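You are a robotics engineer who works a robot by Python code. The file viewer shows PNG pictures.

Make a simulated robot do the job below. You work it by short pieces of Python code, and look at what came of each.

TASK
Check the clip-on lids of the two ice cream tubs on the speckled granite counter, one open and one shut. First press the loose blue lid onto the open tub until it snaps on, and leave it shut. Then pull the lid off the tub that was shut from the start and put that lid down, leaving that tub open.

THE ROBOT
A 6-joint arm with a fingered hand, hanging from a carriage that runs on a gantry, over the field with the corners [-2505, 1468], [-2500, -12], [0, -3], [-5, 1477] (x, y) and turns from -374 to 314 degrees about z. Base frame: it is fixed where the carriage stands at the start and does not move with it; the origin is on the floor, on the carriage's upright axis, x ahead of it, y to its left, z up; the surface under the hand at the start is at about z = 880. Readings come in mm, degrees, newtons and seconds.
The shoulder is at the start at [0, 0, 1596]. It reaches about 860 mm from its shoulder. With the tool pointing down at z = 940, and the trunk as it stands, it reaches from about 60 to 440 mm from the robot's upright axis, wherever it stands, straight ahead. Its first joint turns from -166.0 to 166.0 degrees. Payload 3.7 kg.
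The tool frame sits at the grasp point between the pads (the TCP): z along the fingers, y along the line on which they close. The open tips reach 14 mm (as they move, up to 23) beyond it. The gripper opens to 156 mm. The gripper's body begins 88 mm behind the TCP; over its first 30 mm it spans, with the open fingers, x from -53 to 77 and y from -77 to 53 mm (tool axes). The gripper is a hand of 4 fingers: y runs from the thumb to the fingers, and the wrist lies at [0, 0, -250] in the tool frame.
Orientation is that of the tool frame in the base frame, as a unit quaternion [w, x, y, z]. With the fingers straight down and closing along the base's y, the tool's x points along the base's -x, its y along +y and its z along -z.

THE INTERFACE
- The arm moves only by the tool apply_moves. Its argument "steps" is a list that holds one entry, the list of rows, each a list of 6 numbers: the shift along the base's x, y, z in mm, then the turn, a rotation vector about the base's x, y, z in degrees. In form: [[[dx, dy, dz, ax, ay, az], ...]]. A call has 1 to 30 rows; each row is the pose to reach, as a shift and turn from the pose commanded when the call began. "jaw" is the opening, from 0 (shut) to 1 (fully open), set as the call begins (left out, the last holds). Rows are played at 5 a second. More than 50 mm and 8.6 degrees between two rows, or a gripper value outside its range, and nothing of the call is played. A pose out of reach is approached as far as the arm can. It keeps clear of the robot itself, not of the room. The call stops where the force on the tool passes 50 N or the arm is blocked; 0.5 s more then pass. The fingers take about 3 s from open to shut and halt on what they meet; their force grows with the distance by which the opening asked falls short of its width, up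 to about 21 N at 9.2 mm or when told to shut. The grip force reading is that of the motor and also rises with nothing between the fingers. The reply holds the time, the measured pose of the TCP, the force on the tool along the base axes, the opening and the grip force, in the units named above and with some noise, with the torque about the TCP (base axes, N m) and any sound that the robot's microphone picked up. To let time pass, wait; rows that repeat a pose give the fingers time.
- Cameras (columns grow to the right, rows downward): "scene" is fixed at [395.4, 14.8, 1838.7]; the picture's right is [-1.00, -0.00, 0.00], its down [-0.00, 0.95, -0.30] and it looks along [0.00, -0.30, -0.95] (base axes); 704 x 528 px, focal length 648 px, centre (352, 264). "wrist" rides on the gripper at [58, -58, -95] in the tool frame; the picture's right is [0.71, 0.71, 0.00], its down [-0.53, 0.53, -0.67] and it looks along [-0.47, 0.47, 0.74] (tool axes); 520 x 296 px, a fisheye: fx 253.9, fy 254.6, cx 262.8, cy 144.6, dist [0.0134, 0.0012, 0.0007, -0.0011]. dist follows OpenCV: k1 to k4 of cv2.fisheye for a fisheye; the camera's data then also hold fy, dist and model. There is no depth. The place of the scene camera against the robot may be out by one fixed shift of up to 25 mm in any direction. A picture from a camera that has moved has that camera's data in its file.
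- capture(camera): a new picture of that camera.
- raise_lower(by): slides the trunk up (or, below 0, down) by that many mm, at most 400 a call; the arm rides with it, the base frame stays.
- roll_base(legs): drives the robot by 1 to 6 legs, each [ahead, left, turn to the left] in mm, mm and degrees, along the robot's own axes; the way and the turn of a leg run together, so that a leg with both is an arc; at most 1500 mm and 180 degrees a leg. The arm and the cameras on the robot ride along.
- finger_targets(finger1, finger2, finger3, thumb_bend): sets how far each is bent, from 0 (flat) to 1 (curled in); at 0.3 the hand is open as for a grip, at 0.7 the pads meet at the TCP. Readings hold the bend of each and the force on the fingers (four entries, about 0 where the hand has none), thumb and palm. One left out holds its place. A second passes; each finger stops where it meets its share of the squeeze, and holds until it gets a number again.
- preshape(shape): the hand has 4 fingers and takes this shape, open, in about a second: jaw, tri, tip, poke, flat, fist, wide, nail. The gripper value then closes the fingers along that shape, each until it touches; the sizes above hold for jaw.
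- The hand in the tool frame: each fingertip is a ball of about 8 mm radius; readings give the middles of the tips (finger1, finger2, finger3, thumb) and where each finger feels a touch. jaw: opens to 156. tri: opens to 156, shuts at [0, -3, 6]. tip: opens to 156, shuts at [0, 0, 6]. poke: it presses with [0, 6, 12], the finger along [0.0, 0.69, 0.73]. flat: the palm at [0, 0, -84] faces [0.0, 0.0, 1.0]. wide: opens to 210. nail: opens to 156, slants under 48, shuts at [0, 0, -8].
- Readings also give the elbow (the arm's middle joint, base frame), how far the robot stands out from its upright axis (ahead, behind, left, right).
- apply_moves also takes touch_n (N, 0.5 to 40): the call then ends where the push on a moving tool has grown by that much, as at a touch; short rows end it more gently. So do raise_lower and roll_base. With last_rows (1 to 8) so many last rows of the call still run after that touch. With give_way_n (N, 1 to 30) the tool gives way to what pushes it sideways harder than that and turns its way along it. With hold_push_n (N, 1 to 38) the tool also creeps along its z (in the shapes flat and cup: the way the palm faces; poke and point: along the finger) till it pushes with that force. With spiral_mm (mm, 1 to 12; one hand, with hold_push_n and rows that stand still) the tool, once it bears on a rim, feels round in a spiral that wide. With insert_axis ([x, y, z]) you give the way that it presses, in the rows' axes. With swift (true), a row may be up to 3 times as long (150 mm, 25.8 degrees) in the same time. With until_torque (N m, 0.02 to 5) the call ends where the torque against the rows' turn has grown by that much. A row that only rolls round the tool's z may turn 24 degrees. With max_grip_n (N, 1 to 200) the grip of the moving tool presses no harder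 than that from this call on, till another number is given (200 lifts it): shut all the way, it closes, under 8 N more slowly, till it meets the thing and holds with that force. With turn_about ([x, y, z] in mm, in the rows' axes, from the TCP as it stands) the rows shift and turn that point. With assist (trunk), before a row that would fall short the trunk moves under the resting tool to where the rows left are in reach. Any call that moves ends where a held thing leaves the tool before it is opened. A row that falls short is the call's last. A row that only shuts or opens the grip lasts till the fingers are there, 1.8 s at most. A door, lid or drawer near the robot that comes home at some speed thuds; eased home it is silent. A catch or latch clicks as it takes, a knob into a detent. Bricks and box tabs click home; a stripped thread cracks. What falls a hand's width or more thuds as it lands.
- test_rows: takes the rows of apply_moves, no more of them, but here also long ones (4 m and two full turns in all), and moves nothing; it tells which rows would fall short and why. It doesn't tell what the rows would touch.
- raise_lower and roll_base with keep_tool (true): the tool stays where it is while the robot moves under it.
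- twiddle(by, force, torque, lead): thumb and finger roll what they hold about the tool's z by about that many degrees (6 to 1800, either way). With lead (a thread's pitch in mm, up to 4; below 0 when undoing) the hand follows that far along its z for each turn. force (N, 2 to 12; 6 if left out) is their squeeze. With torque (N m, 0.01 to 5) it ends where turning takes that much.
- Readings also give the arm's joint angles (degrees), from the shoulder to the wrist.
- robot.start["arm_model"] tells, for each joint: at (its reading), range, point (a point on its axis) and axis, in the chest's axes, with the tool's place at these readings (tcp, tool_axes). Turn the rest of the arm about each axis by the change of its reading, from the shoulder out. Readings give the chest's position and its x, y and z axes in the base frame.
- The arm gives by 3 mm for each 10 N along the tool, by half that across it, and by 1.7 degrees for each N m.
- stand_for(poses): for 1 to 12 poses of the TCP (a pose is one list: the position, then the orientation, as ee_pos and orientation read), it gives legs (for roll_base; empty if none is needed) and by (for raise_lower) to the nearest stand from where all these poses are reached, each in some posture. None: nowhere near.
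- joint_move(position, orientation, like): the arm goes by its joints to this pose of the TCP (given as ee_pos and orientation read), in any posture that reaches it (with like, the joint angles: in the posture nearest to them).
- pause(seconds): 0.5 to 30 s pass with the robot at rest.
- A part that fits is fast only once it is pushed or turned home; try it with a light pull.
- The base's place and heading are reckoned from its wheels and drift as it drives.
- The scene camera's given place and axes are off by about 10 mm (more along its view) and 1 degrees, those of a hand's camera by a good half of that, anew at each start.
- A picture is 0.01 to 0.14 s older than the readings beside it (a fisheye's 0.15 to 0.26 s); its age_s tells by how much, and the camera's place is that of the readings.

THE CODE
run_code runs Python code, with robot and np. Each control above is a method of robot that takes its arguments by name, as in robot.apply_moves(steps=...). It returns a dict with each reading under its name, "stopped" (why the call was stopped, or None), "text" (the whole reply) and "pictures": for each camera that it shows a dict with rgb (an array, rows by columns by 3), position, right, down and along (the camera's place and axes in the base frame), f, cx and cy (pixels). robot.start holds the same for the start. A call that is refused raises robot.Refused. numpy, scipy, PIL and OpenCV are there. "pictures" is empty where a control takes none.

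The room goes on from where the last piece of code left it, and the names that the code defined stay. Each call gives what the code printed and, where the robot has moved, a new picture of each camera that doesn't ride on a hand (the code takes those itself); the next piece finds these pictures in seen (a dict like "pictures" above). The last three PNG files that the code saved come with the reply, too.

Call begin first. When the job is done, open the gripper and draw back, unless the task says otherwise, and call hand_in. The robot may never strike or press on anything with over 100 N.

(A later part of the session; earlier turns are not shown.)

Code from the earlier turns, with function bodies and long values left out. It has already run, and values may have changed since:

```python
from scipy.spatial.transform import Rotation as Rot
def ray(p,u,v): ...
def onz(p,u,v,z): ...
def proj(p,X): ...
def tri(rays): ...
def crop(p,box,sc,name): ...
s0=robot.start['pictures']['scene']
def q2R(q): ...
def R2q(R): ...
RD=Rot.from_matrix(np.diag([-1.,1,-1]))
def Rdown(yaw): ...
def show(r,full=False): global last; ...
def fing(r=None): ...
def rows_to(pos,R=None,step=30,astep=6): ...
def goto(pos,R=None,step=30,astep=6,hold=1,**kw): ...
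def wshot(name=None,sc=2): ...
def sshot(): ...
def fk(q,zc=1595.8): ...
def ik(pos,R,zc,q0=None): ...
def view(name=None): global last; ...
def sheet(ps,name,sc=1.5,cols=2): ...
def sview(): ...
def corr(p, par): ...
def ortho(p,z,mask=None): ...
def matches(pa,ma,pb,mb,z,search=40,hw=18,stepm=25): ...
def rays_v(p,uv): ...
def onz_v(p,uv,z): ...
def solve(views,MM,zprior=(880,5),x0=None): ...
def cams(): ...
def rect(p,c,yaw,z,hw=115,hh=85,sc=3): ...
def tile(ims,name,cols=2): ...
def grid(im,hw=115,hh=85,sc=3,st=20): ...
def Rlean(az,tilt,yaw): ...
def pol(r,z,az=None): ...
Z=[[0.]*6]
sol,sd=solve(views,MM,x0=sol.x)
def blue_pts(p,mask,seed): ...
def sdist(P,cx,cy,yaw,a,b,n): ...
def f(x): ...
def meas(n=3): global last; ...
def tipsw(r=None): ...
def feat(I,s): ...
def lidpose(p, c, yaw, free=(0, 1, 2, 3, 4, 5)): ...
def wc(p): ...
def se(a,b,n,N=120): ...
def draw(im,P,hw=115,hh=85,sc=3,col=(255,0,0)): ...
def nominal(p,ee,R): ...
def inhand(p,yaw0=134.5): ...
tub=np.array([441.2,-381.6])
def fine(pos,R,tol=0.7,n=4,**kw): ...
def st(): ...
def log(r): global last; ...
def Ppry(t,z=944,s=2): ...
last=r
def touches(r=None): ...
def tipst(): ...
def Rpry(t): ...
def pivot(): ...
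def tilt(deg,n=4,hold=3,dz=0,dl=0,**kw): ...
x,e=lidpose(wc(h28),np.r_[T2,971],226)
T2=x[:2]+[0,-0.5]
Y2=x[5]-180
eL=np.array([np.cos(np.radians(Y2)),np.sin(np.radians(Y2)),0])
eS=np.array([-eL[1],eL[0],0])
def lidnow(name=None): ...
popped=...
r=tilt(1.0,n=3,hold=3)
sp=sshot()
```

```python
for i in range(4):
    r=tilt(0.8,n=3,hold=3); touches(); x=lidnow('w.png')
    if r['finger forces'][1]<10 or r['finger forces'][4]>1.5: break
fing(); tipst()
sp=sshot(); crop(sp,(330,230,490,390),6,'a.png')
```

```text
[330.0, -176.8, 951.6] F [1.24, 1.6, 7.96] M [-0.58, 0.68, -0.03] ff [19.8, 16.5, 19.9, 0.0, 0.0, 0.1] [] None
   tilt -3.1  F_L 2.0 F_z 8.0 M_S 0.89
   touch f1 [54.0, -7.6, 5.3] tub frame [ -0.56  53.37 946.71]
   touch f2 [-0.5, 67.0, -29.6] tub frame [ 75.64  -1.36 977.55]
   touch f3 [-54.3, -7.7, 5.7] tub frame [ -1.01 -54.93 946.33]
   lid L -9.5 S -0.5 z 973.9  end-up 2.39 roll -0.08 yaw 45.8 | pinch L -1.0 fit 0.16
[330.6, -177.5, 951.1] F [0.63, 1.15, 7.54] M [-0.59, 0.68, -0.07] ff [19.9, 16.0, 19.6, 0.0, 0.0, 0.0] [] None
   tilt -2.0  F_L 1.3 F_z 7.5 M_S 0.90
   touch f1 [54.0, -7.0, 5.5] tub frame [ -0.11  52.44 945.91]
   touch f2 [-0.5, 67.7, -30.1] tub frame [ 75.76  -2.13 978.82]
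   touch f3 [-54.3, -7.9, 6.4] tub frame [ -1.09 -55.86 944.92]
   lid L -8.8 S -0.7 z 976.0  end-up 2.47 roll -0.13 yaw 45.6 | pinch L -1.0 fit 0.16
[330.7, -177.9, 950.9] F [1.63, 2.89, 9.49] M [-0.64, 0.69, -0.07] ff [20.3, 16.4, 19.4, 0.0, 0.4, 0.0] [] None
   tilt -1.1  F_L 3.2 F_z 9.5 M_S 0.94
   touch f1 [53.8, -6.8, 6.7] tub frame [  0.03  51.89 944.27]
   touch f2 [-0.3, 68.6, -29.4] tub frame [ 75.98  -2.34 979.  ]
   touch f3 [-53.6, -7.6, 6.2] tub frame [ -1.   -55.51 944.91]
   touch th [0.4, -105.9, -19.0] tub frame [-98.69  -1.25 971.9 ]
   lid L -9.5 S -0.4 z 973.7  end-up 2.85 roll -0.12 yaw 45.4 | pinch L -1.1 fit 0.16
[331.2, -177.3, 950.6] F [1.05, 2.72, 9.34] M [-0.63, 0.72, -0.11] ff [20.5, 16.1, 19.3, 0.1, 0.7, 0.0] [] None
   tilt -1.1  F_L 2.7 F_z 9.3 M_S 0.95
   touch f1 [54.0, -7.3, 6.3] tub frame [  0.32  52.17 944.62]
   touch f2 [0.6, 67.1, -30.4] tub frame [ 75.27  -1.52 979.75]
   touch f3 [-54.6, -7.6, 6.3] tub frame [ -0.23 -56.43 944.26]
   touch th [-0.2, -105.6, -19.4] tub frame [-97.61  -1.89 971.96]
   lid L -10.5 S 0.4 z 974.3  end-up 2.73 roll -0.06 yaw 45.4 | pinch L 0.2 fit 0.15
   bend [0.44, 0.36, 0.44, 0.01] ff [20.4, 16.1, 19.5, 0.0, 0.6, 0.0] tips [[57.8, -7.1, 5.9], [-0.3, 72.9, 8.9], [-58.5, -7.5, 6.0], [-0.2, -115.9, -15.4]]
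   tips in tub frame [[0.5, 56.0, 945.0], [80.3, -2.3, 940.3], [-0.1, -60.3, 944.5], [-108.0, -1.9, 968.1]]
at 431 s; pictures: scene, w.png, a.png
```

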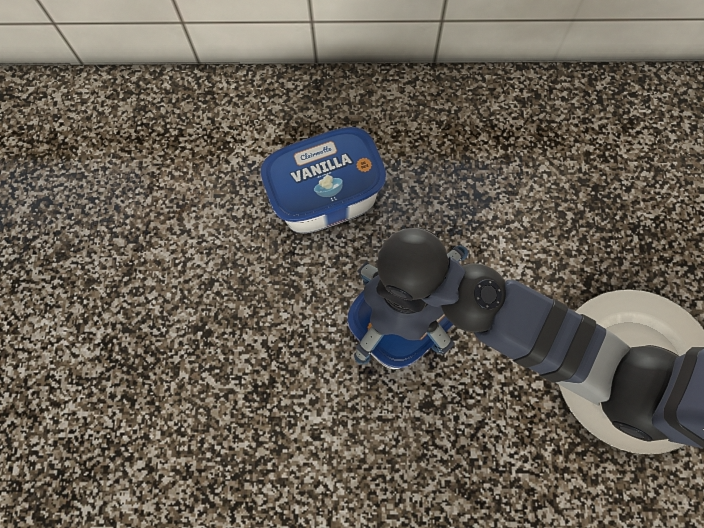

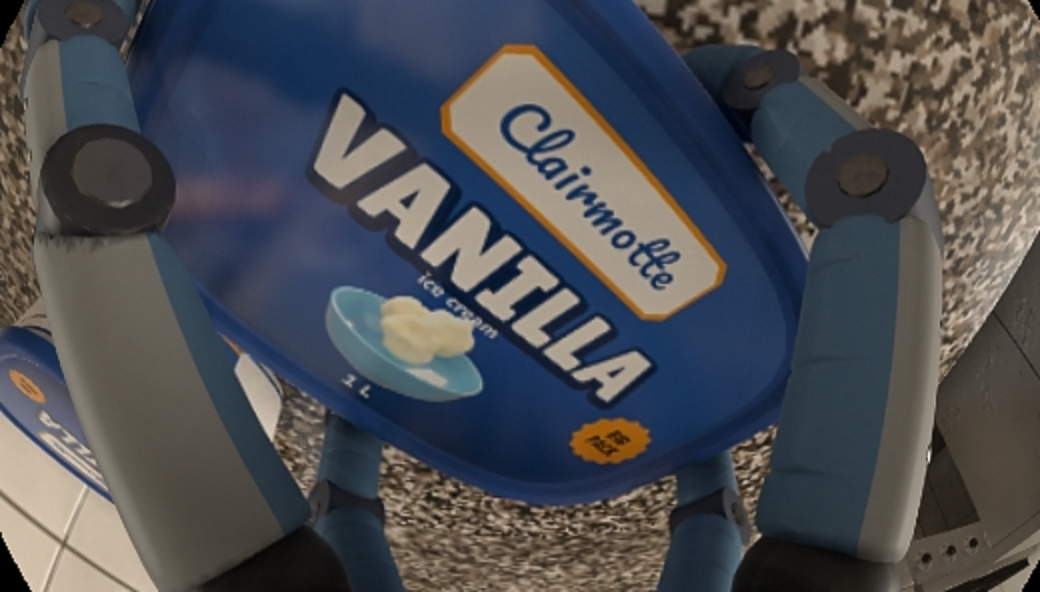

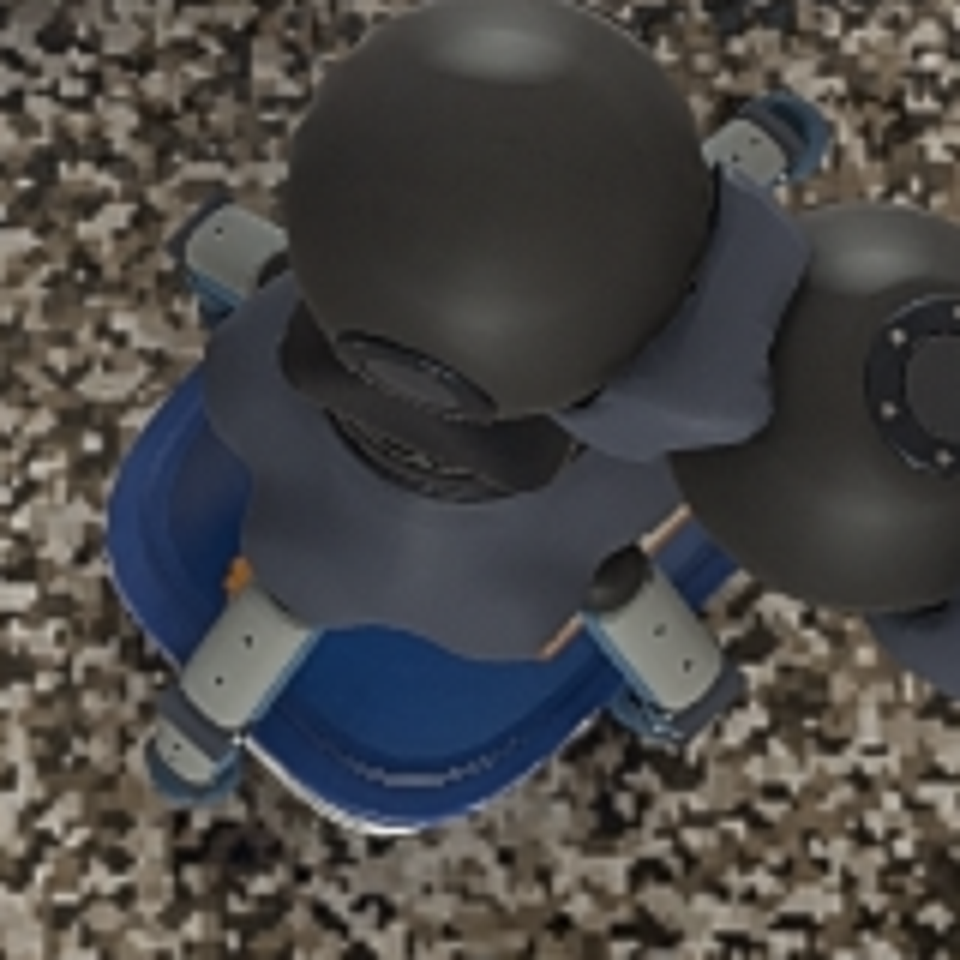

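```python
for i in range(4):
    r=tilt(0.8,n=3,hold=3,dz=0.5); touches(); x=lidnow('w.png')
    if r['finger forces'][1]<10 or r['finger forces'][4]>5 or 'heard' in r['text']: break
fing(); tipst()
sp=sshot(); crop(sp,(330,230,490,390),6,'a.png')
```

```text
[331.1, -177.1, 950.6] F [0.47, 2.0, 9.04] M [-0.64, 0.71, -0.1] ff [20.3, 16.0, 19.3, 0.1, 0.6, 0.0] [] None
   tilt 0.0  F_L 1.8 F_z 9.0 M_S 0.95
   touch f1 [53.9, -6.9, 5.5] tub frame [  0.67  52.26 945.34]
   touch f2 [0.1, 69.1, -30.2] tub frame [ 76.78  -1.54 980.83]
   touch f3 [-53.9, -7.6, 6.6] tub frame [  0.21 -55.54 943.76]
   touch th [0.6, -105.5, -20.8] tub frame [-97.82  -1.38 971.36]
   lid L -9.5 S 0.4 z 974.3  end-up 3.00 roll -0.09 yaw 45.5 | pinch L 0.3 fit 0.16
[329.7, -177.9, 951.9] F [0.67, 1.08, 8.33] M [-0.68, 0.7, 0.04] ff [20.0, 18.8, 20.1, 0.0, 6.8, 0.0] [] None
   tilt 0.7  F_L 1.2 F_z 8.3 M_S 0.98
   touch f1 [53.4, -5.7, 5.6] tub frame [  0.3   52.21 946.5 ]
   touch f2 [0.4, 69.5, -30.1] tub frame [ 75.24  -0.67 982.9 ]
   touch f3 [-54.9, -6.9, 6.0] tub frame [ -0.46 -56.09 945.53]
   touch th [0.2, -104.9, -21.0] tub frame [-99.02  -1.52 971.53]
   lid L -9.8 S -0.5 z 976.1  end-up 3.58 roll -0.09 yaw 45.5 | pinch L -0.8 fit 0.16
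   bend [0.44, 0.36, 0.44, 0.0] ff [20.2, 16.2, 19.8, 0.0, 2.1, 0.0] tips [[58.4, -6.3, 5.9], [0.1, 74.9, 6.5], [-57.3, -8.3, 7.1], [-0.1, -115.9, -14.9]]
   tips in tub frame [[0.1, 57.1, 945.8], [81.4, -1.1, 946.3], [-1.6, -58.6, 944.4], [-109.7, -1.7, 964.9]]
at 436 s; pictures: scene, w.png, a.png
```

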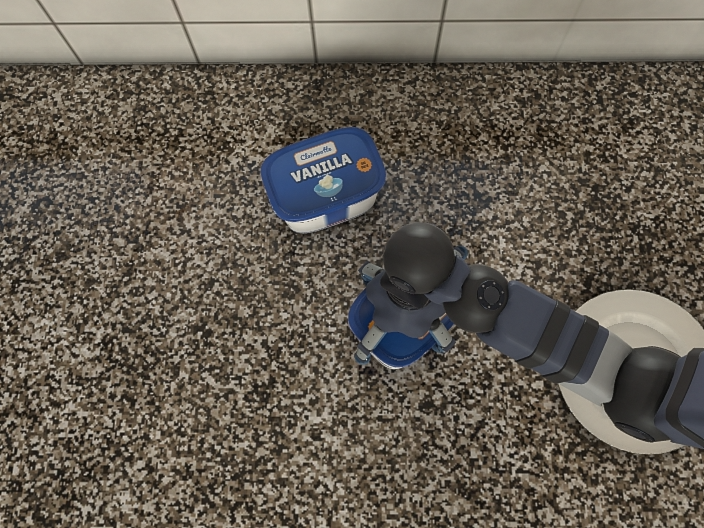

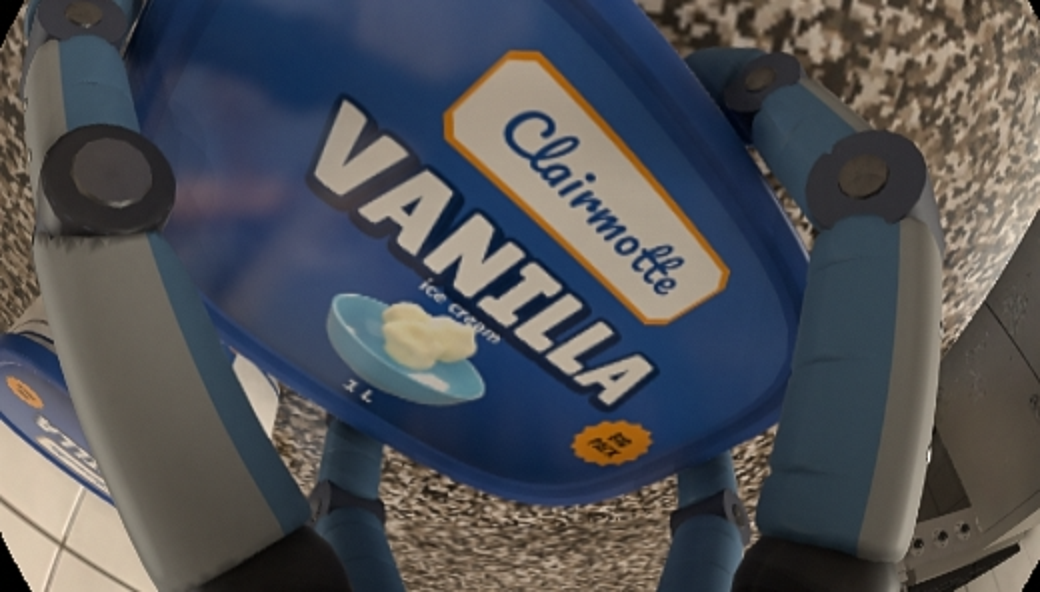

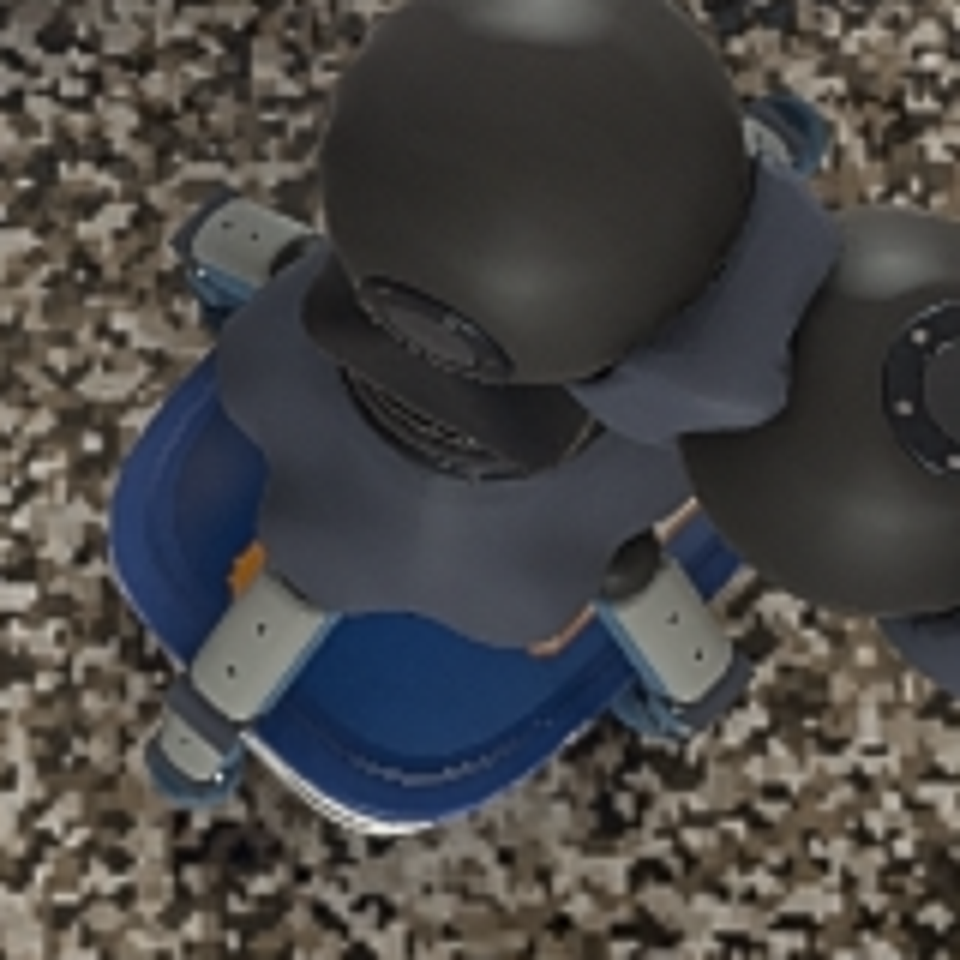

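```python
for i in range(3):
    r=tilt(0.8,n=3,hold=3,dz=0.3); touches(); x=lidnow('w.png'); print('   ',last['finger forces'])
    if last['finger forces'][1]<10 or last['finger forces'][4]>8 or 'heard' in r['text']: break
fing(); tipst()
sp=sshot(); crop(sp,(330,230,490,390),6,'a.png')
```

```text
[328.8, -179.7, 951.7] F [0.61, 0.91, 7.53] M [-0.66, 0.7, -0.04] ff [20.1, 16.1, 19.9, 0.1, 2.2, 0.0] [] None
   tilt 1.7  F_L 1.1 F_z 7.5 M_S 0.96
   touch f1 [54.2, -6.0, 6.6] tub frame [ -1.57  52.44 945.09]
   touch f2 [-0.1, 68.7, -29.2] tub frame [ 72.04  -2.   982.88]
   touch f3 [-53.9, -7.4, 6.6] tub frame [ -3.01 -55.66 944.73]
   touch th [0.6, -104.7, -21.8] tub frame [-101.07   -1.2   970.46]
   lid L -12.1 S -0.5 z 976.2  end-up 4.42 roll -0.07 yaw 45.5 | pinch L -2.5 fit 0.16
    [20.2, 16.0, 19.9, 0.1, 2.1, 0.0]
[329.1, -179.8, 951.5] F [-0.15, 1.46, 9.63] M [-0.74, 0.85, -0.07] ff [20.4, 17.2, 19.3, 0.0, 3.2, 0.0] [] None
   tilt 2.1  F_L 1.0 F_z 9.6 M_S 1.12
   touch f1 [53.3, -5.5, 5.7] tub frame [ -0.92  51.24 945.69]
   touch f2 [0.2, 69.8, -29.2] tub frame [ 73.06  -1.95 983.2 ]
   touch f3 [-53.7, -7.5, 5.6] tub frame [ -2.96 -55.76 945.55]
   touch th [0.0, -105.1, -22.6] tub frame [-101.49   -2.06  970.3 ]
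   lid L -12.0 S -0.8 z 975.5  end-up 4.43 roll -0.10 yaw 45.4 | pinch L -2.2 fit 0.16
    [20.5, 17.1, 19.4, 0.0, 3.1, 0.0]
[328.9, -179.1, 951.4] F [-2.66, -1.7, 7.8] M [-0.82, 0.87, -0.05] ff [20.7, 17.2, 20.7, 0.0, 17.1, 0.1] [] None
   tilt 2.7  F_L -3.1 F_z 7.8 M_S 1.19
   touch f1 [54.6, -3.7, 6.0] tub frame [  1.43  53.17 945.32]
   touch f2 [-0.2, 69.2, -29.8] tub frame [ 72.45  -1.85 984.4 ]
   touch f3 [-53.9, -5.1, 6.8] tub frame [ -0.17 -55.32 944.28]
   touch th [0.2, -105.9, -25.4] tub frame [-102.25   -1.03  971.82]
   lid L -13.8 S -0.8 z 976.4  end-up 4.22 roll -0.11 yaw 45.1 | pinch L 1.8 fit 0.16
    [20.8, 18.0, 20.7, 0.1, 19.0, 0.0]
   bend [0.44, 0.36, 0.44, 0.0] ff [20.8, 18.0, 20.7, 0.1, 19.0, 0.0] tips [[59.3, -2.7, 6.9], [0.0, 76.0, 7.3], [-58.8, -3.5, 6.4], [-0.3, -113.8, -13.1]]
   tips in tub frame [[2.2, 57.9, 944.3], [80.8, -1.5, 947.5], [1.4, -60.2, 944.6], [-109.7, -1.7, 959.0]]
at 442 s; pictures: scene, w.png, a.png
```

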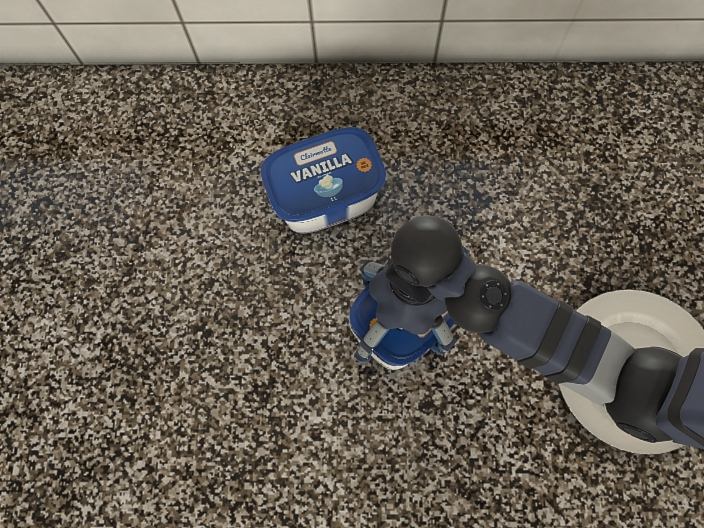

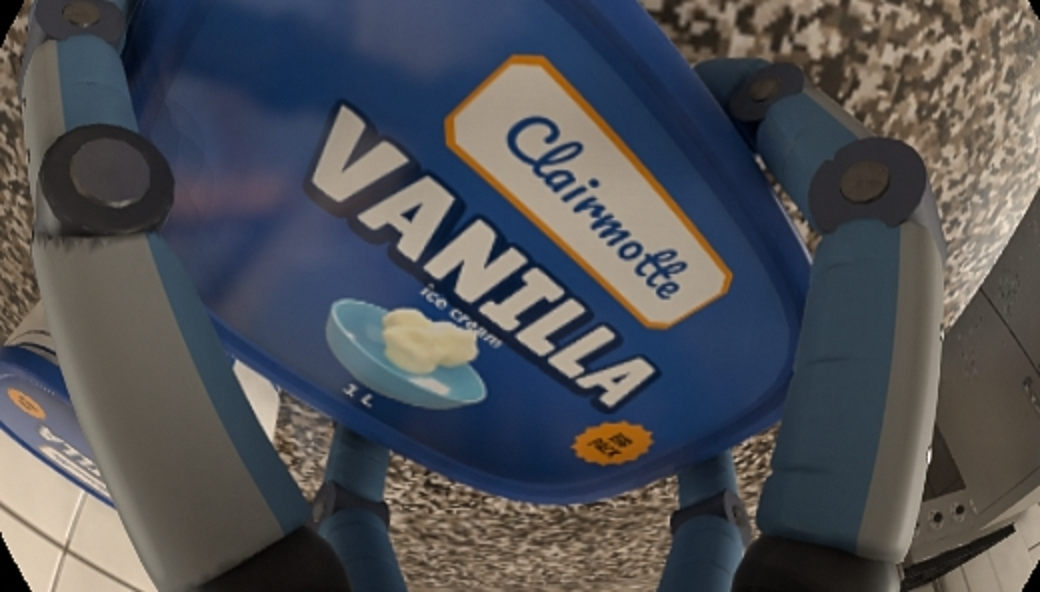

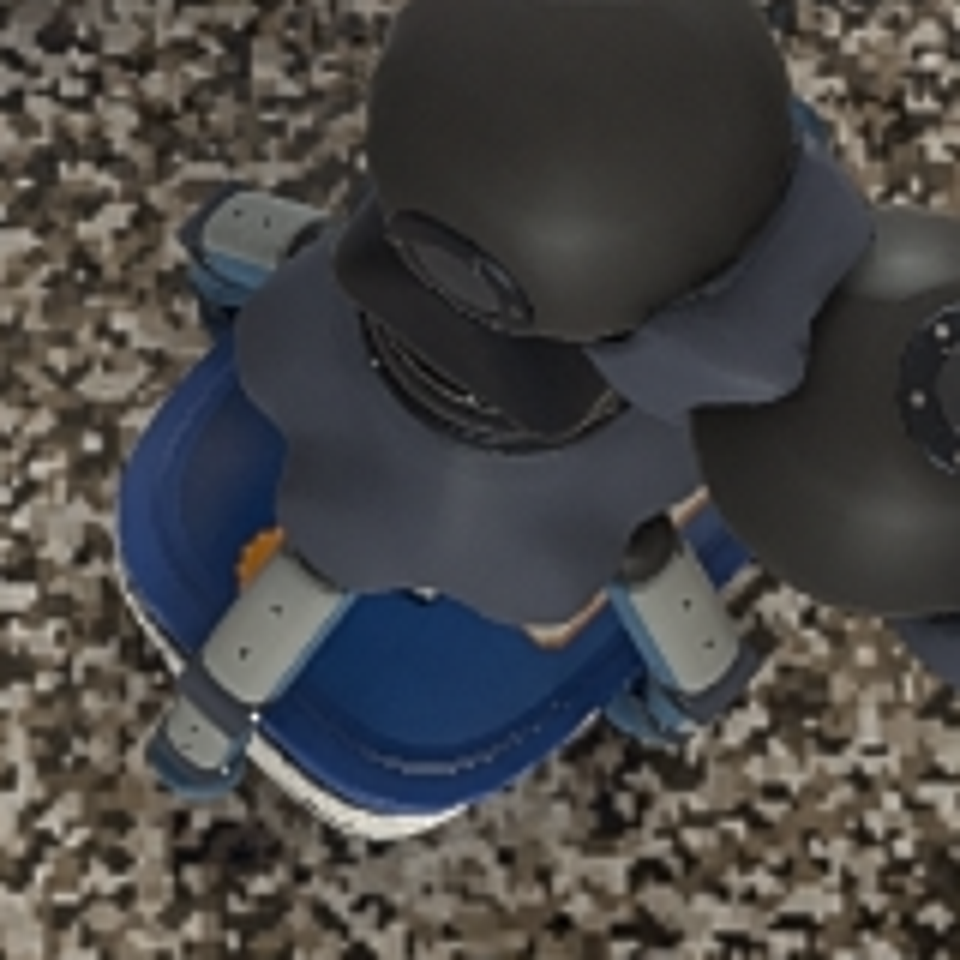

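```python
r=tilt(-1.5,n=3,hold=3); touches(); lidnow()
r=robot.finger_targets(finger2=0.3); log(r); touches()
r=robot.finger_targets(finger2=0.1); log(r); touches(); lidnow()
r=robot.finger_targets(finger1=0.3,finger3=0.3,finger2=0.05); log(r); fing(); touches()
r=robot.finger_targets(finger1=0.15,finger3=0.15); log(r); fing(); touches()
r=robot.apply_moves(steps=[Z*2]); log(r)
lidnow('w.png'); tipst()
```

```text
[328.3, -178.4, 952.3] F [-1.3, -1.6, 3.22] M [-0.58, 0.6, 0.01] ff [20.6, 16.9, 21.0, 0.1, 15.7, 0.0] [] None
   tilt 2.3  F_L -2.1 F_z 3.2 M_S 0.83
   touch f1 [53.3, -3.0, 5.6] tub frame [  1.83  52.77 946.64]
   touch f2 [0.1, 69.4, -29.3] tub frame [ 72.97  -0.18 984.38]
   touch f3 [-54.0, -3.4, 5.9] tub frame [  1.88 -54.53 946.21]
   touch th [-0.6, -105.1, -23.2] tub frame [-101.13   -1.57  971.23]
   lid L -11.6 S 1.3 z 976.1  end-up 4.08 roll -0.12 yaw 45.3 | pinch L 1.7 fit 0.15
[329.6, -178.3, 950.7] F [-0.39, -1.59, 2.36] M [-0.38, 0.35, 0.04] ff [20.7, 2.1, 21.0, 0.0, 4.0, 0.0] [] None
   touch f1 [54.8, -2.1, 6.2] tub frame [  3.74  53.41 944.55]
   touch f2 [-0.4, 69.4, -27.5] tub frame [ 73.9   -1.6  981.24]
   touch f3 [-53.6, -2.9, 6.0] tub frame [  3.37 -54.99 944.44]
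   touch th [-0.2, -104.6, -26.3] tub frame [-99.87  -2.08 972.35]
[328.8, -176.6, 948.7] F [-0.27, -1.51, 0.06] M [-0.1, 0.05, 0.06] ff [19.7, 0.0, 21.2, 0.0, 0.2, 0.0] [] None
   touch f1 [53.9, -1.0, 5.6] tub frame [  5.71  54.28 943.27]
   touch f3 [-54.2, -2.6, 6.2] tub frame [  4.31 -53.82 942.14]
   lid L -7.0 S 1.3 z 974.6  end-up 2.54 roll 0.02 yaw 45.2 | pinch L 5.9 fit 0.14
[328.7, -176.1, 948.9] F [-0.03, -0.49, 0.29] M [-0.02, 0.05, 0.01] ff [0.1, 0.0, 0.1, 0.0, 0.7, 0.0] [] None
   bend [0.35, 0.07, 0.36, 0.04] ff [0.1, 0.0, 0.1, 0.0, 0.7, 0.0] tips [[76.6, -1.2, 8.1], [-0.2, 112.3, -10.6], [-74.5, -1.5, 8.5], [0.2, -118.0, -14.2]]
   touch th [0.4, -99.5, -28.0] tub frame [-94.26   1.09 970.83]
[328.6, -176.2, 949.8] F [0.04, 0.03, 0.23] M [-0.04, -0.01, 0.02] ff [0.0, 0.0, 0.0, 0.1, 0.3, 0.0] [] None
   bend [0.15, 0.07, 0.16, 0.0] ff [0.0, 0.0, 0.0, 0.1, 0.3, 0.0] tips [[103.9, -0.2, -3.4], [-0.2, 112.3, -10.6], [-103.0, -0.5, -3.2], [-0.1, -115.1, -13.9]]
   no touch
[328.6, -176.2, 949.8] F [-0.25, -0.25, -0.09] M [-0.04, 0.02, 0.0] ff [0.0, 0.0, 0.0, 0.0, 0.3, 0.1] [] None
   lid L -6.1 S 1.4 z 974.4  end-up 2.32 roll -0.02 yaw 44.9 | pinch L 6.2 fit 0.13
   tips in tub frame [[6.2, 104.6, 953.8], [118.0, 0.4, 967.3], [6.3, -103.1, 953.5], [-109.2, 0.6, 956.8]]
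at 450 s; pictures: scene, w.png
```

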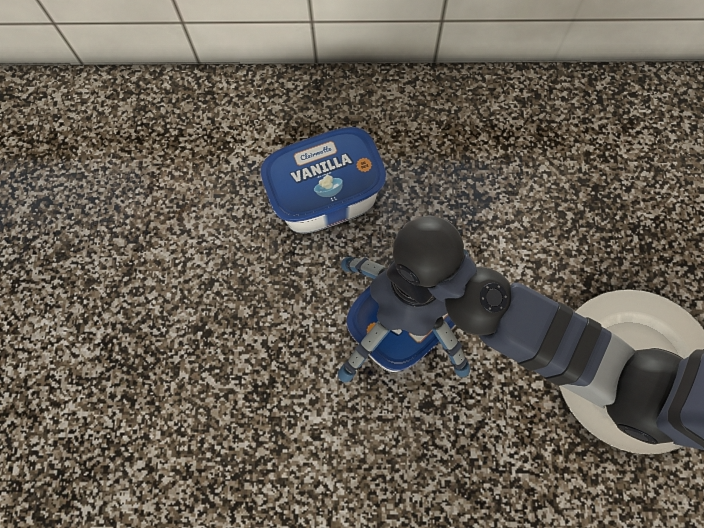

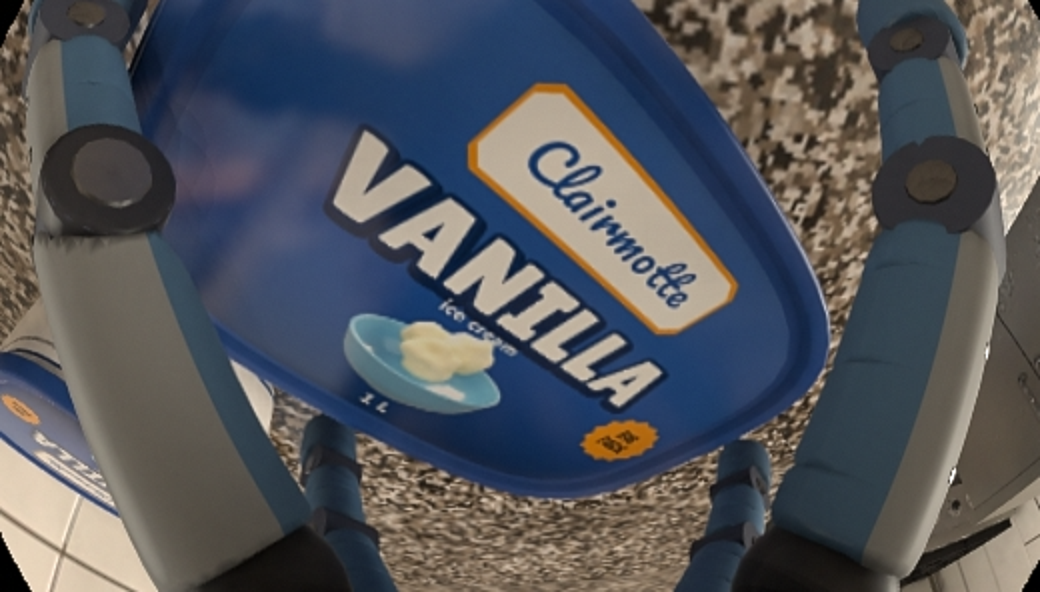

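```python
row=list(map(float,np.r_[-eL*2.5+[0,0,4],0,0,0]))
r=robot.apply_moves(steps=[[row,row]]); log(r)
r=robot.raise_lower(by=60); log(r)
r=robot.apply_moves(steps=[Z*10],jaw=0.88,max_grip_n=7); log(r); fing()
x=lidnow()
def lidR(x): return Rot.from_rotvec([x[3],x[4],0],degrees=True)*Rot.from_euler('z',x[5],degrees=True)
Rg=Rot.from_rotvec([x[3],x[4],0],degrees=True)*Rdown(x[5]-180-134.5)
r=goto(np.r_[x[:2],1008],Rg,astep=6); st()
r=robot.raise_lower(by=25,keep_tool=True); log(r); st()
x=lidnow('w.png'); print(x)
```

```text
[326.8, -178.7, 953.3] F [0.2, 0.7, -0.6] M [0.0, -0.01, 0.0] ff [0.1, 0.1, 0.0, 0.1, 0.0, 0.0] [] None
[326.6, -178.7, 1013.0] F [-0.7, -0.5, 0.7] M [0.02, -0.03, -0.01] ff [0.0, 0.0, 0.0, 0.1, 0.1, 0.0] [] None
[326.6, -178.7, 1013.0] F [0.03, -0.03, 0.01] M [0.01, 0.02, -0.02] ff [0.0, 0.0, 0.0, 0.1, 0.0, 0.0] [] None
   bend [0.19, 0.18, 0.19, 0.11] ff [0.0, 0.0, 0.0, 0.1, 0.0, 0.0] tips [[100.0, 0.0, -3.0], [0.2, 100.9, -2.7], [-100.2, 0.1, -3.2], [0.4, -100.1, -3.3]]
   lid L -6.4 S 0.9 z 974.4  end-up 2.15 roll -0.04 yaw 44.9 | pinch L 3.3 fit 0.10
t 457.6 pos [318.8, -185.8, 1008.3] yaw -89.7 zax [0.027, 0.03, -0.999] F [0.4, 1.0, 1.0] M [-0.01, 0.02, 0.02] w 185.2 g 0.1 stop None
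    ["joints allow a turn about the tool's z of: [210.0, -130.0]"]
   joints [30.0, 11.7, 0.0, 95.3, 7.6, -106.6, -37.7] zc 1541.5
[319.3, -186.1, 1008.1] F [0.7, 0.9, -0.5] M [-0.03, -0.02, -0.02] ff [0.1, 0.1, 0.0, 0.0, 0.0, 0.0] [] None
   joints [29.4, 11.4, 0.0, 90.7, 10.7, -101.7, -40.4] zc 1563.6
   lid L -5.6 S 1.5 z 975.3  end-up 2.42 roll 0.04 yaw 45.0 | pinch L -7.2 fit 0.13
[ 319.67 -184.53  975.33    1.78   -1.64  225.04]
at 459 s; pictures: scene, w.png
```

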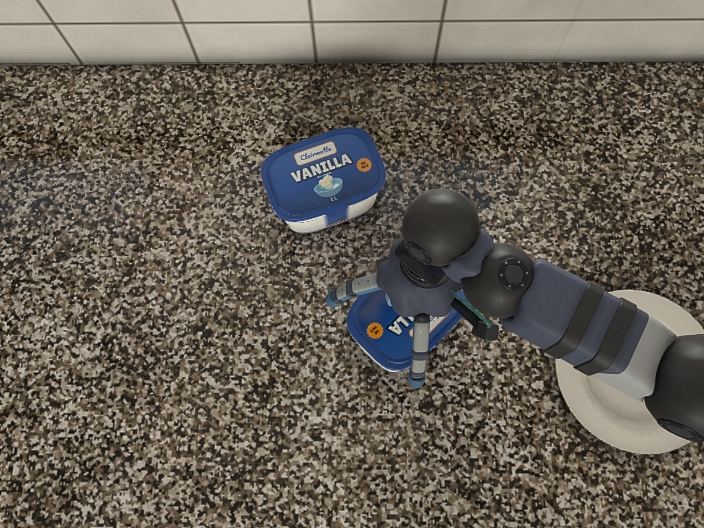

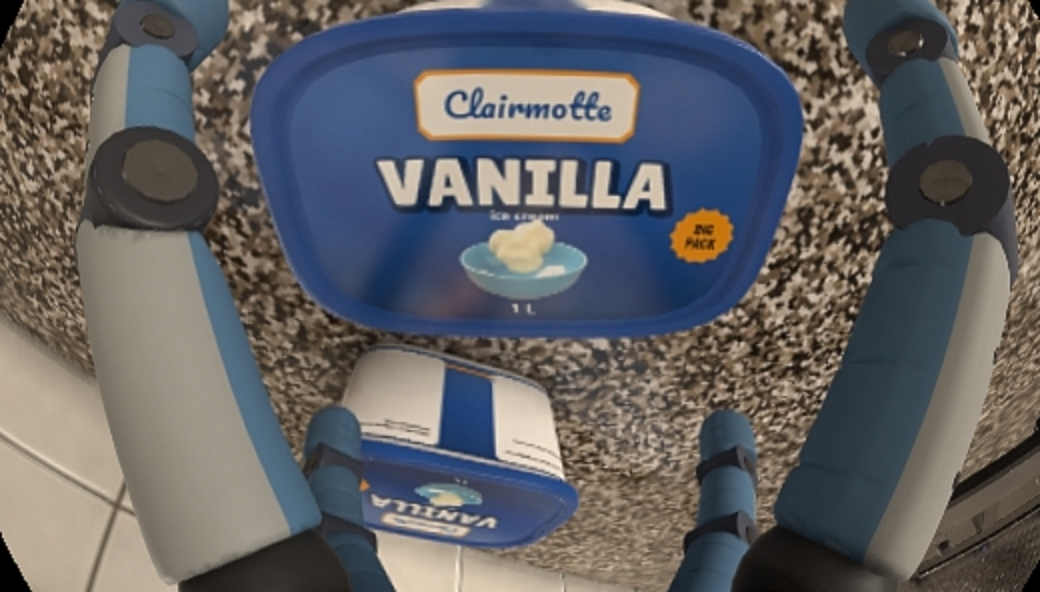

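```python
lp=np.array([319.4,-185.4,974.6])
tp=lp-Rg.apply([0,0,5.5])
fine(tp+[0,0,15],Rg,tol=1.0,n=2)
print(lidpose(nominal(view(),[0,0,0],RD),[0,0,-20],314.5))
r=robot.raise_lower(by=tp[2]-last['ee_pos'][2],touch_n=3); log(r)
r=robot.apply_moves(steps=[Z*14],jaw=0.6,max_grip_n=7); log(r); fing()
print(lidpose(nominal(view(),[0,0,0],RD),[0,0,-5],314.5))
rows=[[0,0,1.5*i,0,0,0] for i in range(1,7)]
r=robot.apply_moves(steps=[rows+[rows[-1]]*4]); log(r)
print(lidpose(nominal(view('w.png'),[0,0,0],RD),[0,0,-5],314.5))
```

```text
err [  0.05   0.55 -13.3 ] [-0.18 -0.14 -0.13]
  err [-0.55 -0.55 -4.1 ] [-0.26 -0.06 -0.13]
t 465.0 pos [317.6, -185.17, 994.3] yaw -89.5 zax [0.027, 0.019, -0.999] F [-0.2, 0.2, 0.5] M [0.02, 0.01, 0.01] w 185.2 g 0.0 stop None
    ['mean force: [-0.04, -0.05, -0.02]']
(array([  1.19,   0.62, -20.97,   0.17,   0.56, 314.56]), np.float32(0.15006156))
[317.7, -184.8, 980.4] F [-0.6, 0.5, -0.1] M [0.03, -0.01, 0.02] ff [0.1, 0.0, 0.0, 0.0, 0.0, 0.0] [] None
[317.9, -184.9, 980.8] F [1.13, -0.22, 1.1] M [-0.02, -0.01, -0.03] ff [7.3, 6.5, 5.8, 0.0, 3.6, 0.0] [] None
   bend [0.31, 0.32, 0.31, 0.31] ff [7.3, 6.5, 5.8, 0.0, 3.6, 0.0] tips [[83.2, -1.9, 6.3], [-1.9, 81.6, 6.9], [-83.6, -0.6, 6.2], [-0.1, -87.1, 5.1]]
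(array([  0.33,  -2.21,  -7.21,   0.16,   0.53, 314.35]), np.float32(0.17185138))
[317.7, -185.9, 990.0] F [-0.19, 0.31, -0.25] M [0.02, 0.0, 0.0] ff [8.3, 7.4, 5.7, 0.1, 4.3, 0.0] [] None
(array([  0.09,  -2.65,  -8.02,   0.6 ,   0.9 , 314.35]), np.float32(0.17124124))
at 474 s; pictures: scene, w.png
```

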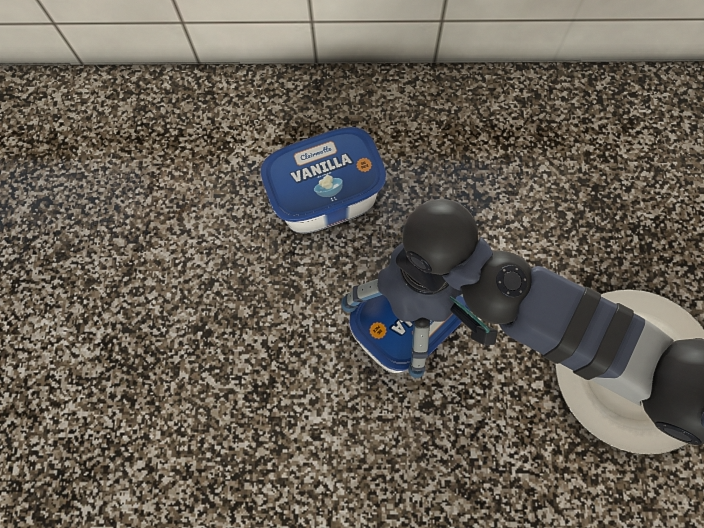

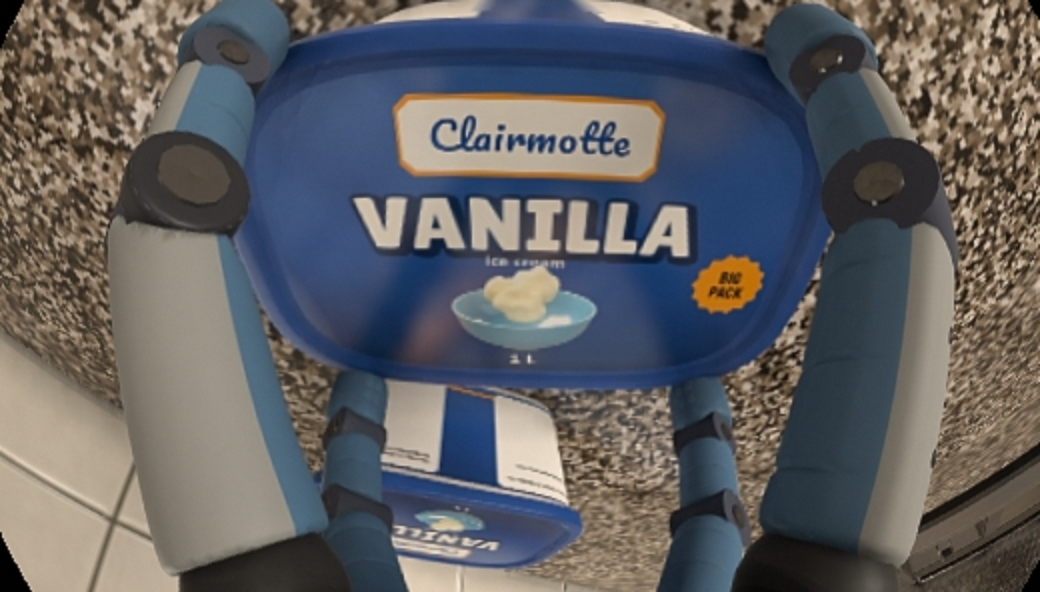

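```python
for i in range(3):
    r=robot.pause(seconds=2); last=r
    print(lidpose(nominal(view(),[0,0,0],RD),[0,0,-7],314.5)[0],r['finger forces'],[l for l in r['text'].split('\n') if l.startswith('touch')])
```

```text
[  0.3   -2.7   -8.07   0.63   0.87 314.29] [8.1, 7.7, 5.2, 0.0, 4.5, 0.0] ['touch: [[78.6, 1.1, 6.1], [2.2, 77.4, 5.7], [-78.9, -3.1, 7.3], [-3.2, -82.8, 6.8]]']
[  0.38  -2.67  -7.89   0.58   0.7  314.32] [8.0, 7.7, 4.9, 0.0, 4.4, 0.0] ['touch: [[78.1, 0.6, 5.1], [1.8, 78.4, 5.5], [-78.8, -3.2, 6.8], [-2.9, -83.0, 6.4]]']
[  0.5   -2.67  -7.98   0.6    0.74 314.37] [8.0, 7.7, 4.6, 0.0, 4.0, 0.1] ['touch: [[77.9, 0.8, 6.6], [1.8, 78.2, 6.1], [-78.7, -4.0, 7.1], [-2.9, -82.7, 6.9]]']
at 482 s; pictures: scene
```

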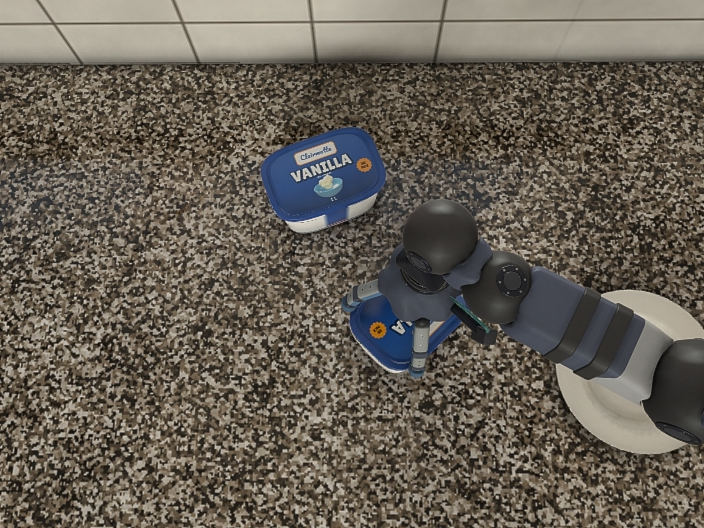

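```python
r=robot.raise_lower(by=35); log(r); st()
ih2=lidpose(nominal(view(),[0,0,0],RD),[0,0,-8],314.5)[0]; print(ih2)
Rl_t=RD.inv()*lidR(ih2)           # lid in the tool frame
RPut=Rot.from_euler('z',205,degrees=True)*Rl_t.inv()
tp=np.array([145,-365,last['ee_pos'][2]+8])
p0=np.array(last['ee_pos']);R0=q2R(last['orientation']); a0=np.arctan2(p0[1],p0[0]);a1=np.arctan2(tp[1],tp[0]);r0=np.hypot(*p0[:2]);r1=np.hypot(*tp[:2])
rv=(RPut*R0.inv()).as_rotvec(degrees=True); rows=[]
for t in np.linspace(0,1,21)[1:]:
    s_=t*t*(3-2*t); a=a0+(a1-a0)*s_; rr=r0+(r1-r0)*s_
    rows.append(list(map(float,np.r_[np.array([rr*np.cos(a),rr*np.sin(a),p0[2]+(tp[2]-p0[2])*s_])-p0,rv*s_])))
t=robot.test_rows(steps=[rows])['text'];print(t)
if 'short' not in t:
    r=robot.apply_moves(steps=[rows+[rows[-1]]*2]); log(r); show(r); st()
    h=view('w.png'); print(lidpose(wc(h),h['ee']+[0,0,-8],205))
```

```text
[318.2, -185.5, 1024.8] F [-0.7, -0.1, -0.5] M [0.01, -0.02, 0.02] ff [8.0, 7.7, 4.4, 0.0, 4.0, 0.1] [] None
   joints [29.5, 10.8, 0.0, 90.8, 9.1, -101.0, -38.9] zc 1584.7
[  0.49  -2.68  -7.98   0.61   0.74 314.36]
every row is in reach
fingertips at the last pose, as now bent (base frame): [[170.0, -285.0, 1025.0], [221.0, -392.0, 1025.0], [115.0, -442.0, 1028.0], [62.0, -334.0, 1029.0]]
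[142.0, -364.0, 1033.2] F [0.02, 0.0, 0.13] M [0.01, 0.03, 0.04] ff [8.3, 7.9, 4.4, 0.0, 4.0, 0.0] [] None
t 488.1 pos [142.0, -364.0, 1033.2] yaw -109.5 zax [-0.018, -0.005, -1.0] F [1.2, 0.2, 0.5] M [0.01, 0.03, 0.04] w 150.9 g 6.7 stop None
    ['mean force: [0.02, 0.0, 0.13]', 'touch: [[79.1, 0.5, 6.0], [1.9, 77.7, 6.0], [-78.7, -3.7, 8.3], [-2.9, -81.5, 7.0]]', "joints allow a turn about the tool's z of: [220.0, -130.0]"]
   joints [68.9, 15.4, 0.0, 86.1, -4.9, -101.6, -44.5] zc 1584.6
(array([ 140.21, -362.66, 1026.13,    0.15,    0.04,  204.66]), np.float32(0.15945116))
at 489 s; pictures: scene, w.png
```

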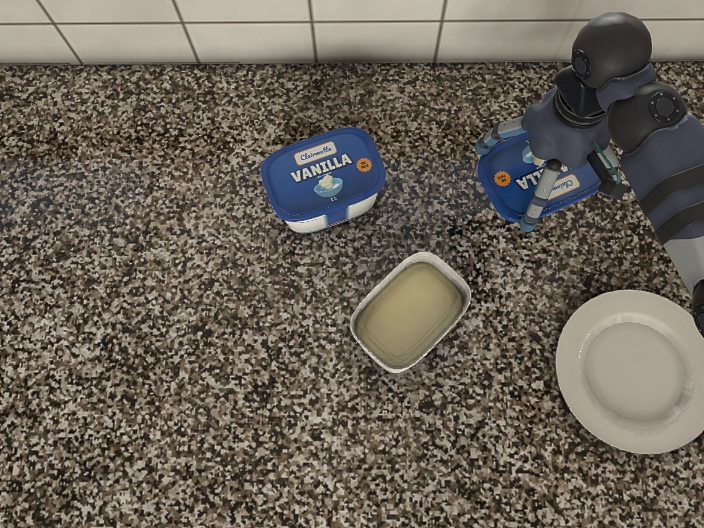

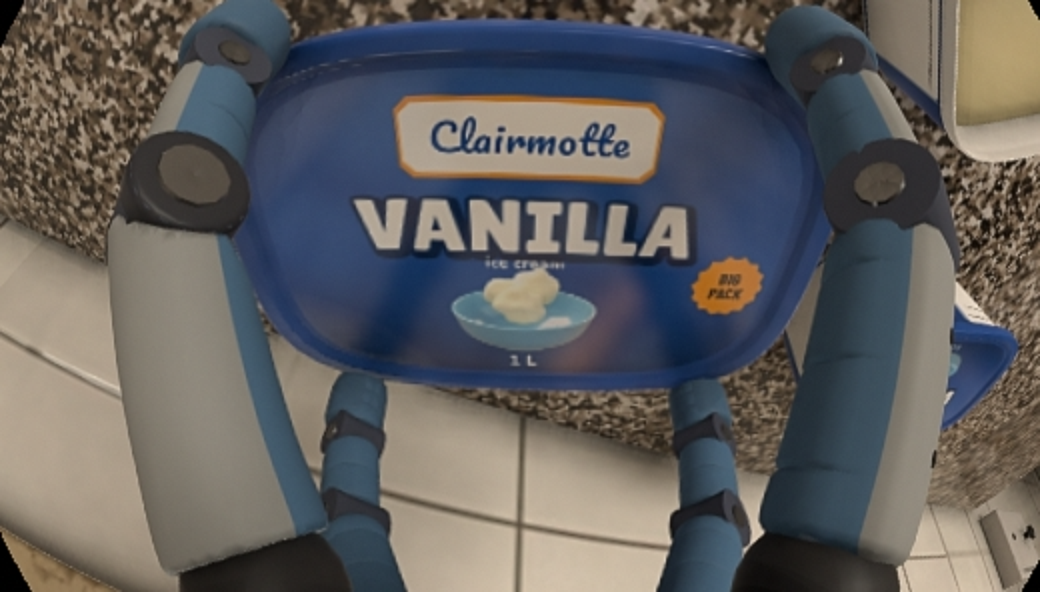

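```python
r=robot.raise_lower(by=-122); log(r); print(r['elbow'])
r=robot.raise_lower(by=-22,touch_n=2.5); log(r)
r=robot.pause(seconds=0.6); log(r)
h=view(); x=lidpose(wc(h),h['ee']+[0,0,-8],205)[0]; print(x)
if x[2]<890:
    r=robot.apply_moves(steps=[Z*10],jaw=0.95); log(r); fing()
    r=robot.raise_lower(by=140); log(r)
    r=robot.apply_moves(steps=[Z*5],jaw=1.0); log(r)
    h=view('w.png'); print(lidpose(wc(h),x[:3],205))
```

```text
[142.1, -363.7, 911.9] F [-0.8, -0.4, 0.5] M [0.01, -0.04, 0.03] ff [8.1, 7.7, 4.4, 0.0, 4.0, 0.1] [] None
[42.7, -114.6, 1145.0]
[142.6, -362.9, 896.0] F [0.4, 0.3, 0.9] M [0.01, 0.02, -0.03] ff [7.9, 7.4, 4.7, 0.0, 4.2, 0.0] [] the force on the tool changed by as much as was asked; the commanded pose is now the measured one
[142.5, -363.0, 896.0] F [-0.1, 0.55, 0.37] M [0.0, 0.06, -0.01] ff [7.8, 7.3, 4.7, 0.0, 4.0, 0.1] [] None
[ 140.1  -362.78  887.83   -0.09    0.1   204.77]
[142.4, -362.9, 895.8] F [-0.02, 0.03, 0.13] M [0.0, 0.01, 0.01] ff [0.0, 0.0, 0.0, 0.0, 0.1, 0.0] [] None
   bend [0.11, 0.11, 0.11, 0.05] ff [0.0, 0.0, 0.0, 0.0, 0.1, 0.0] tips [[108.2, 0.0, -7.8], [-0.3, 108.1, -8.3], [-108.7, 0.2, -7.0], [0.4, -108.3, -8.7]]
[141.9, -364.7, 1035.0] F [0.3, 1.0, 1.2] M [-0.03, 0.02, -0.02] ff [0.0, 0.1, 0.1, 0.0, 0.0, 0.0] [] None
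[142.0, -364.7, 1035.4] F [0.13, -0.08, -0.02] M [0.01, 0.0, -0.05] ff [0.0, 0.1, 0.1, 0.0, 0.0, 0.1] [] None
(array([ 142.94, -361.29,  887.56,    0.04,    0.11,  204.92]), np.float32(0.23552698))
at 502 s; pictures: scene, w.png
```

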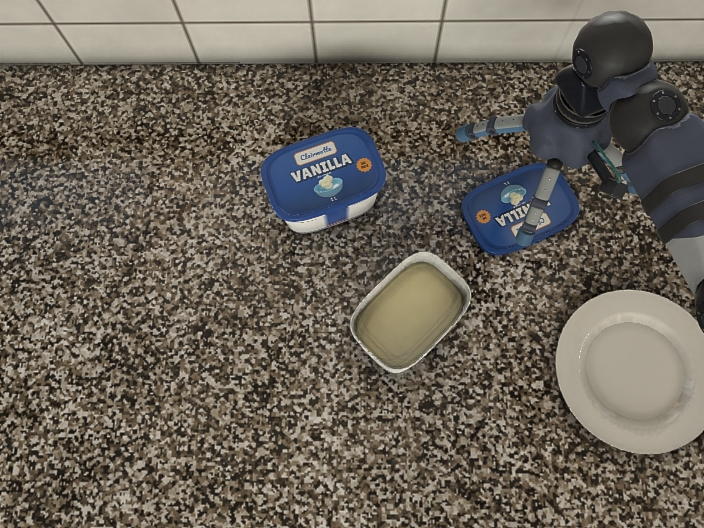

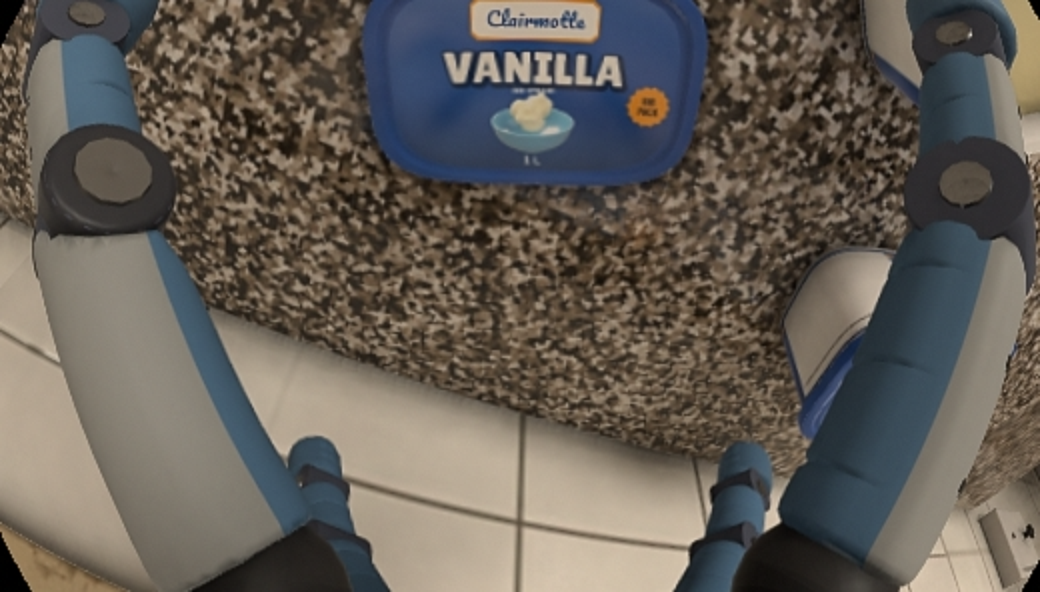

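```python
r=robot.preshape(shape='jaw'); log(r)
r=goto([70,-430,1085],Rdown(-110)); st()
sp=sshot(); Sc=corr(sp,sol.x[6:12])
print('lid 1',lidpose(Sc,[441,-381,971],21,free=(0,1,5)))
print('lid 2',lidpose(Sc,[141,-362,888],205,free=(0,1,5)))
tile([draw(rect(Sc,[325.5,-179.7],46,970),se(80.2,55.6,4.2)),draw(rect(Sc,tub,21,971),se(85.6,58.8,3.9))],'a.png')
d=np.abs(sp['rgb'].astype(int)-s0['rgb'].astype(int)).mean(2); print('plate region diff',d[340:455,556:690].mean(),'empty counter diff',d[450:520,250:450].mean())
```

```text
[142.0, -364.7, 1035.4] F [0.7, -0.6, 0.4] M [0.0, 0.02, 0.0] ff [0.0, 0.0, 0.0, 0.1, 0.0, 0.0] [] None
t 503.8 pos [69.7, -428.2, 1087.4] yaw -109.8 zax [0.0, 0.003, -1.0] F [0.9, -0.1, -0.9] M [0.02, 0.0, -0.01] w 155.4 g 0.0 stop None
    ["joints allow a turn about the tool's z of: [230.0, -110.0]"]
   joints [80.8, 24.1, 0.0, 83.2, 0.2, -107.5, -61.0] zc 1588.1
lid 1 (array([ 441.31, -381.67,  971.  ,    0.  ,    0.  ,   21.19]), np.float32(0.13280144))
lid 2 (array([ 141.21, -362.17,  888.  ,    0.  ,    0.  ,  204.95]), np.float32(0.1673463))
plate region diff 1.254964308890331 empty counter diff 1.266357142857143
at 504 s; pictures: scene, a.png
```

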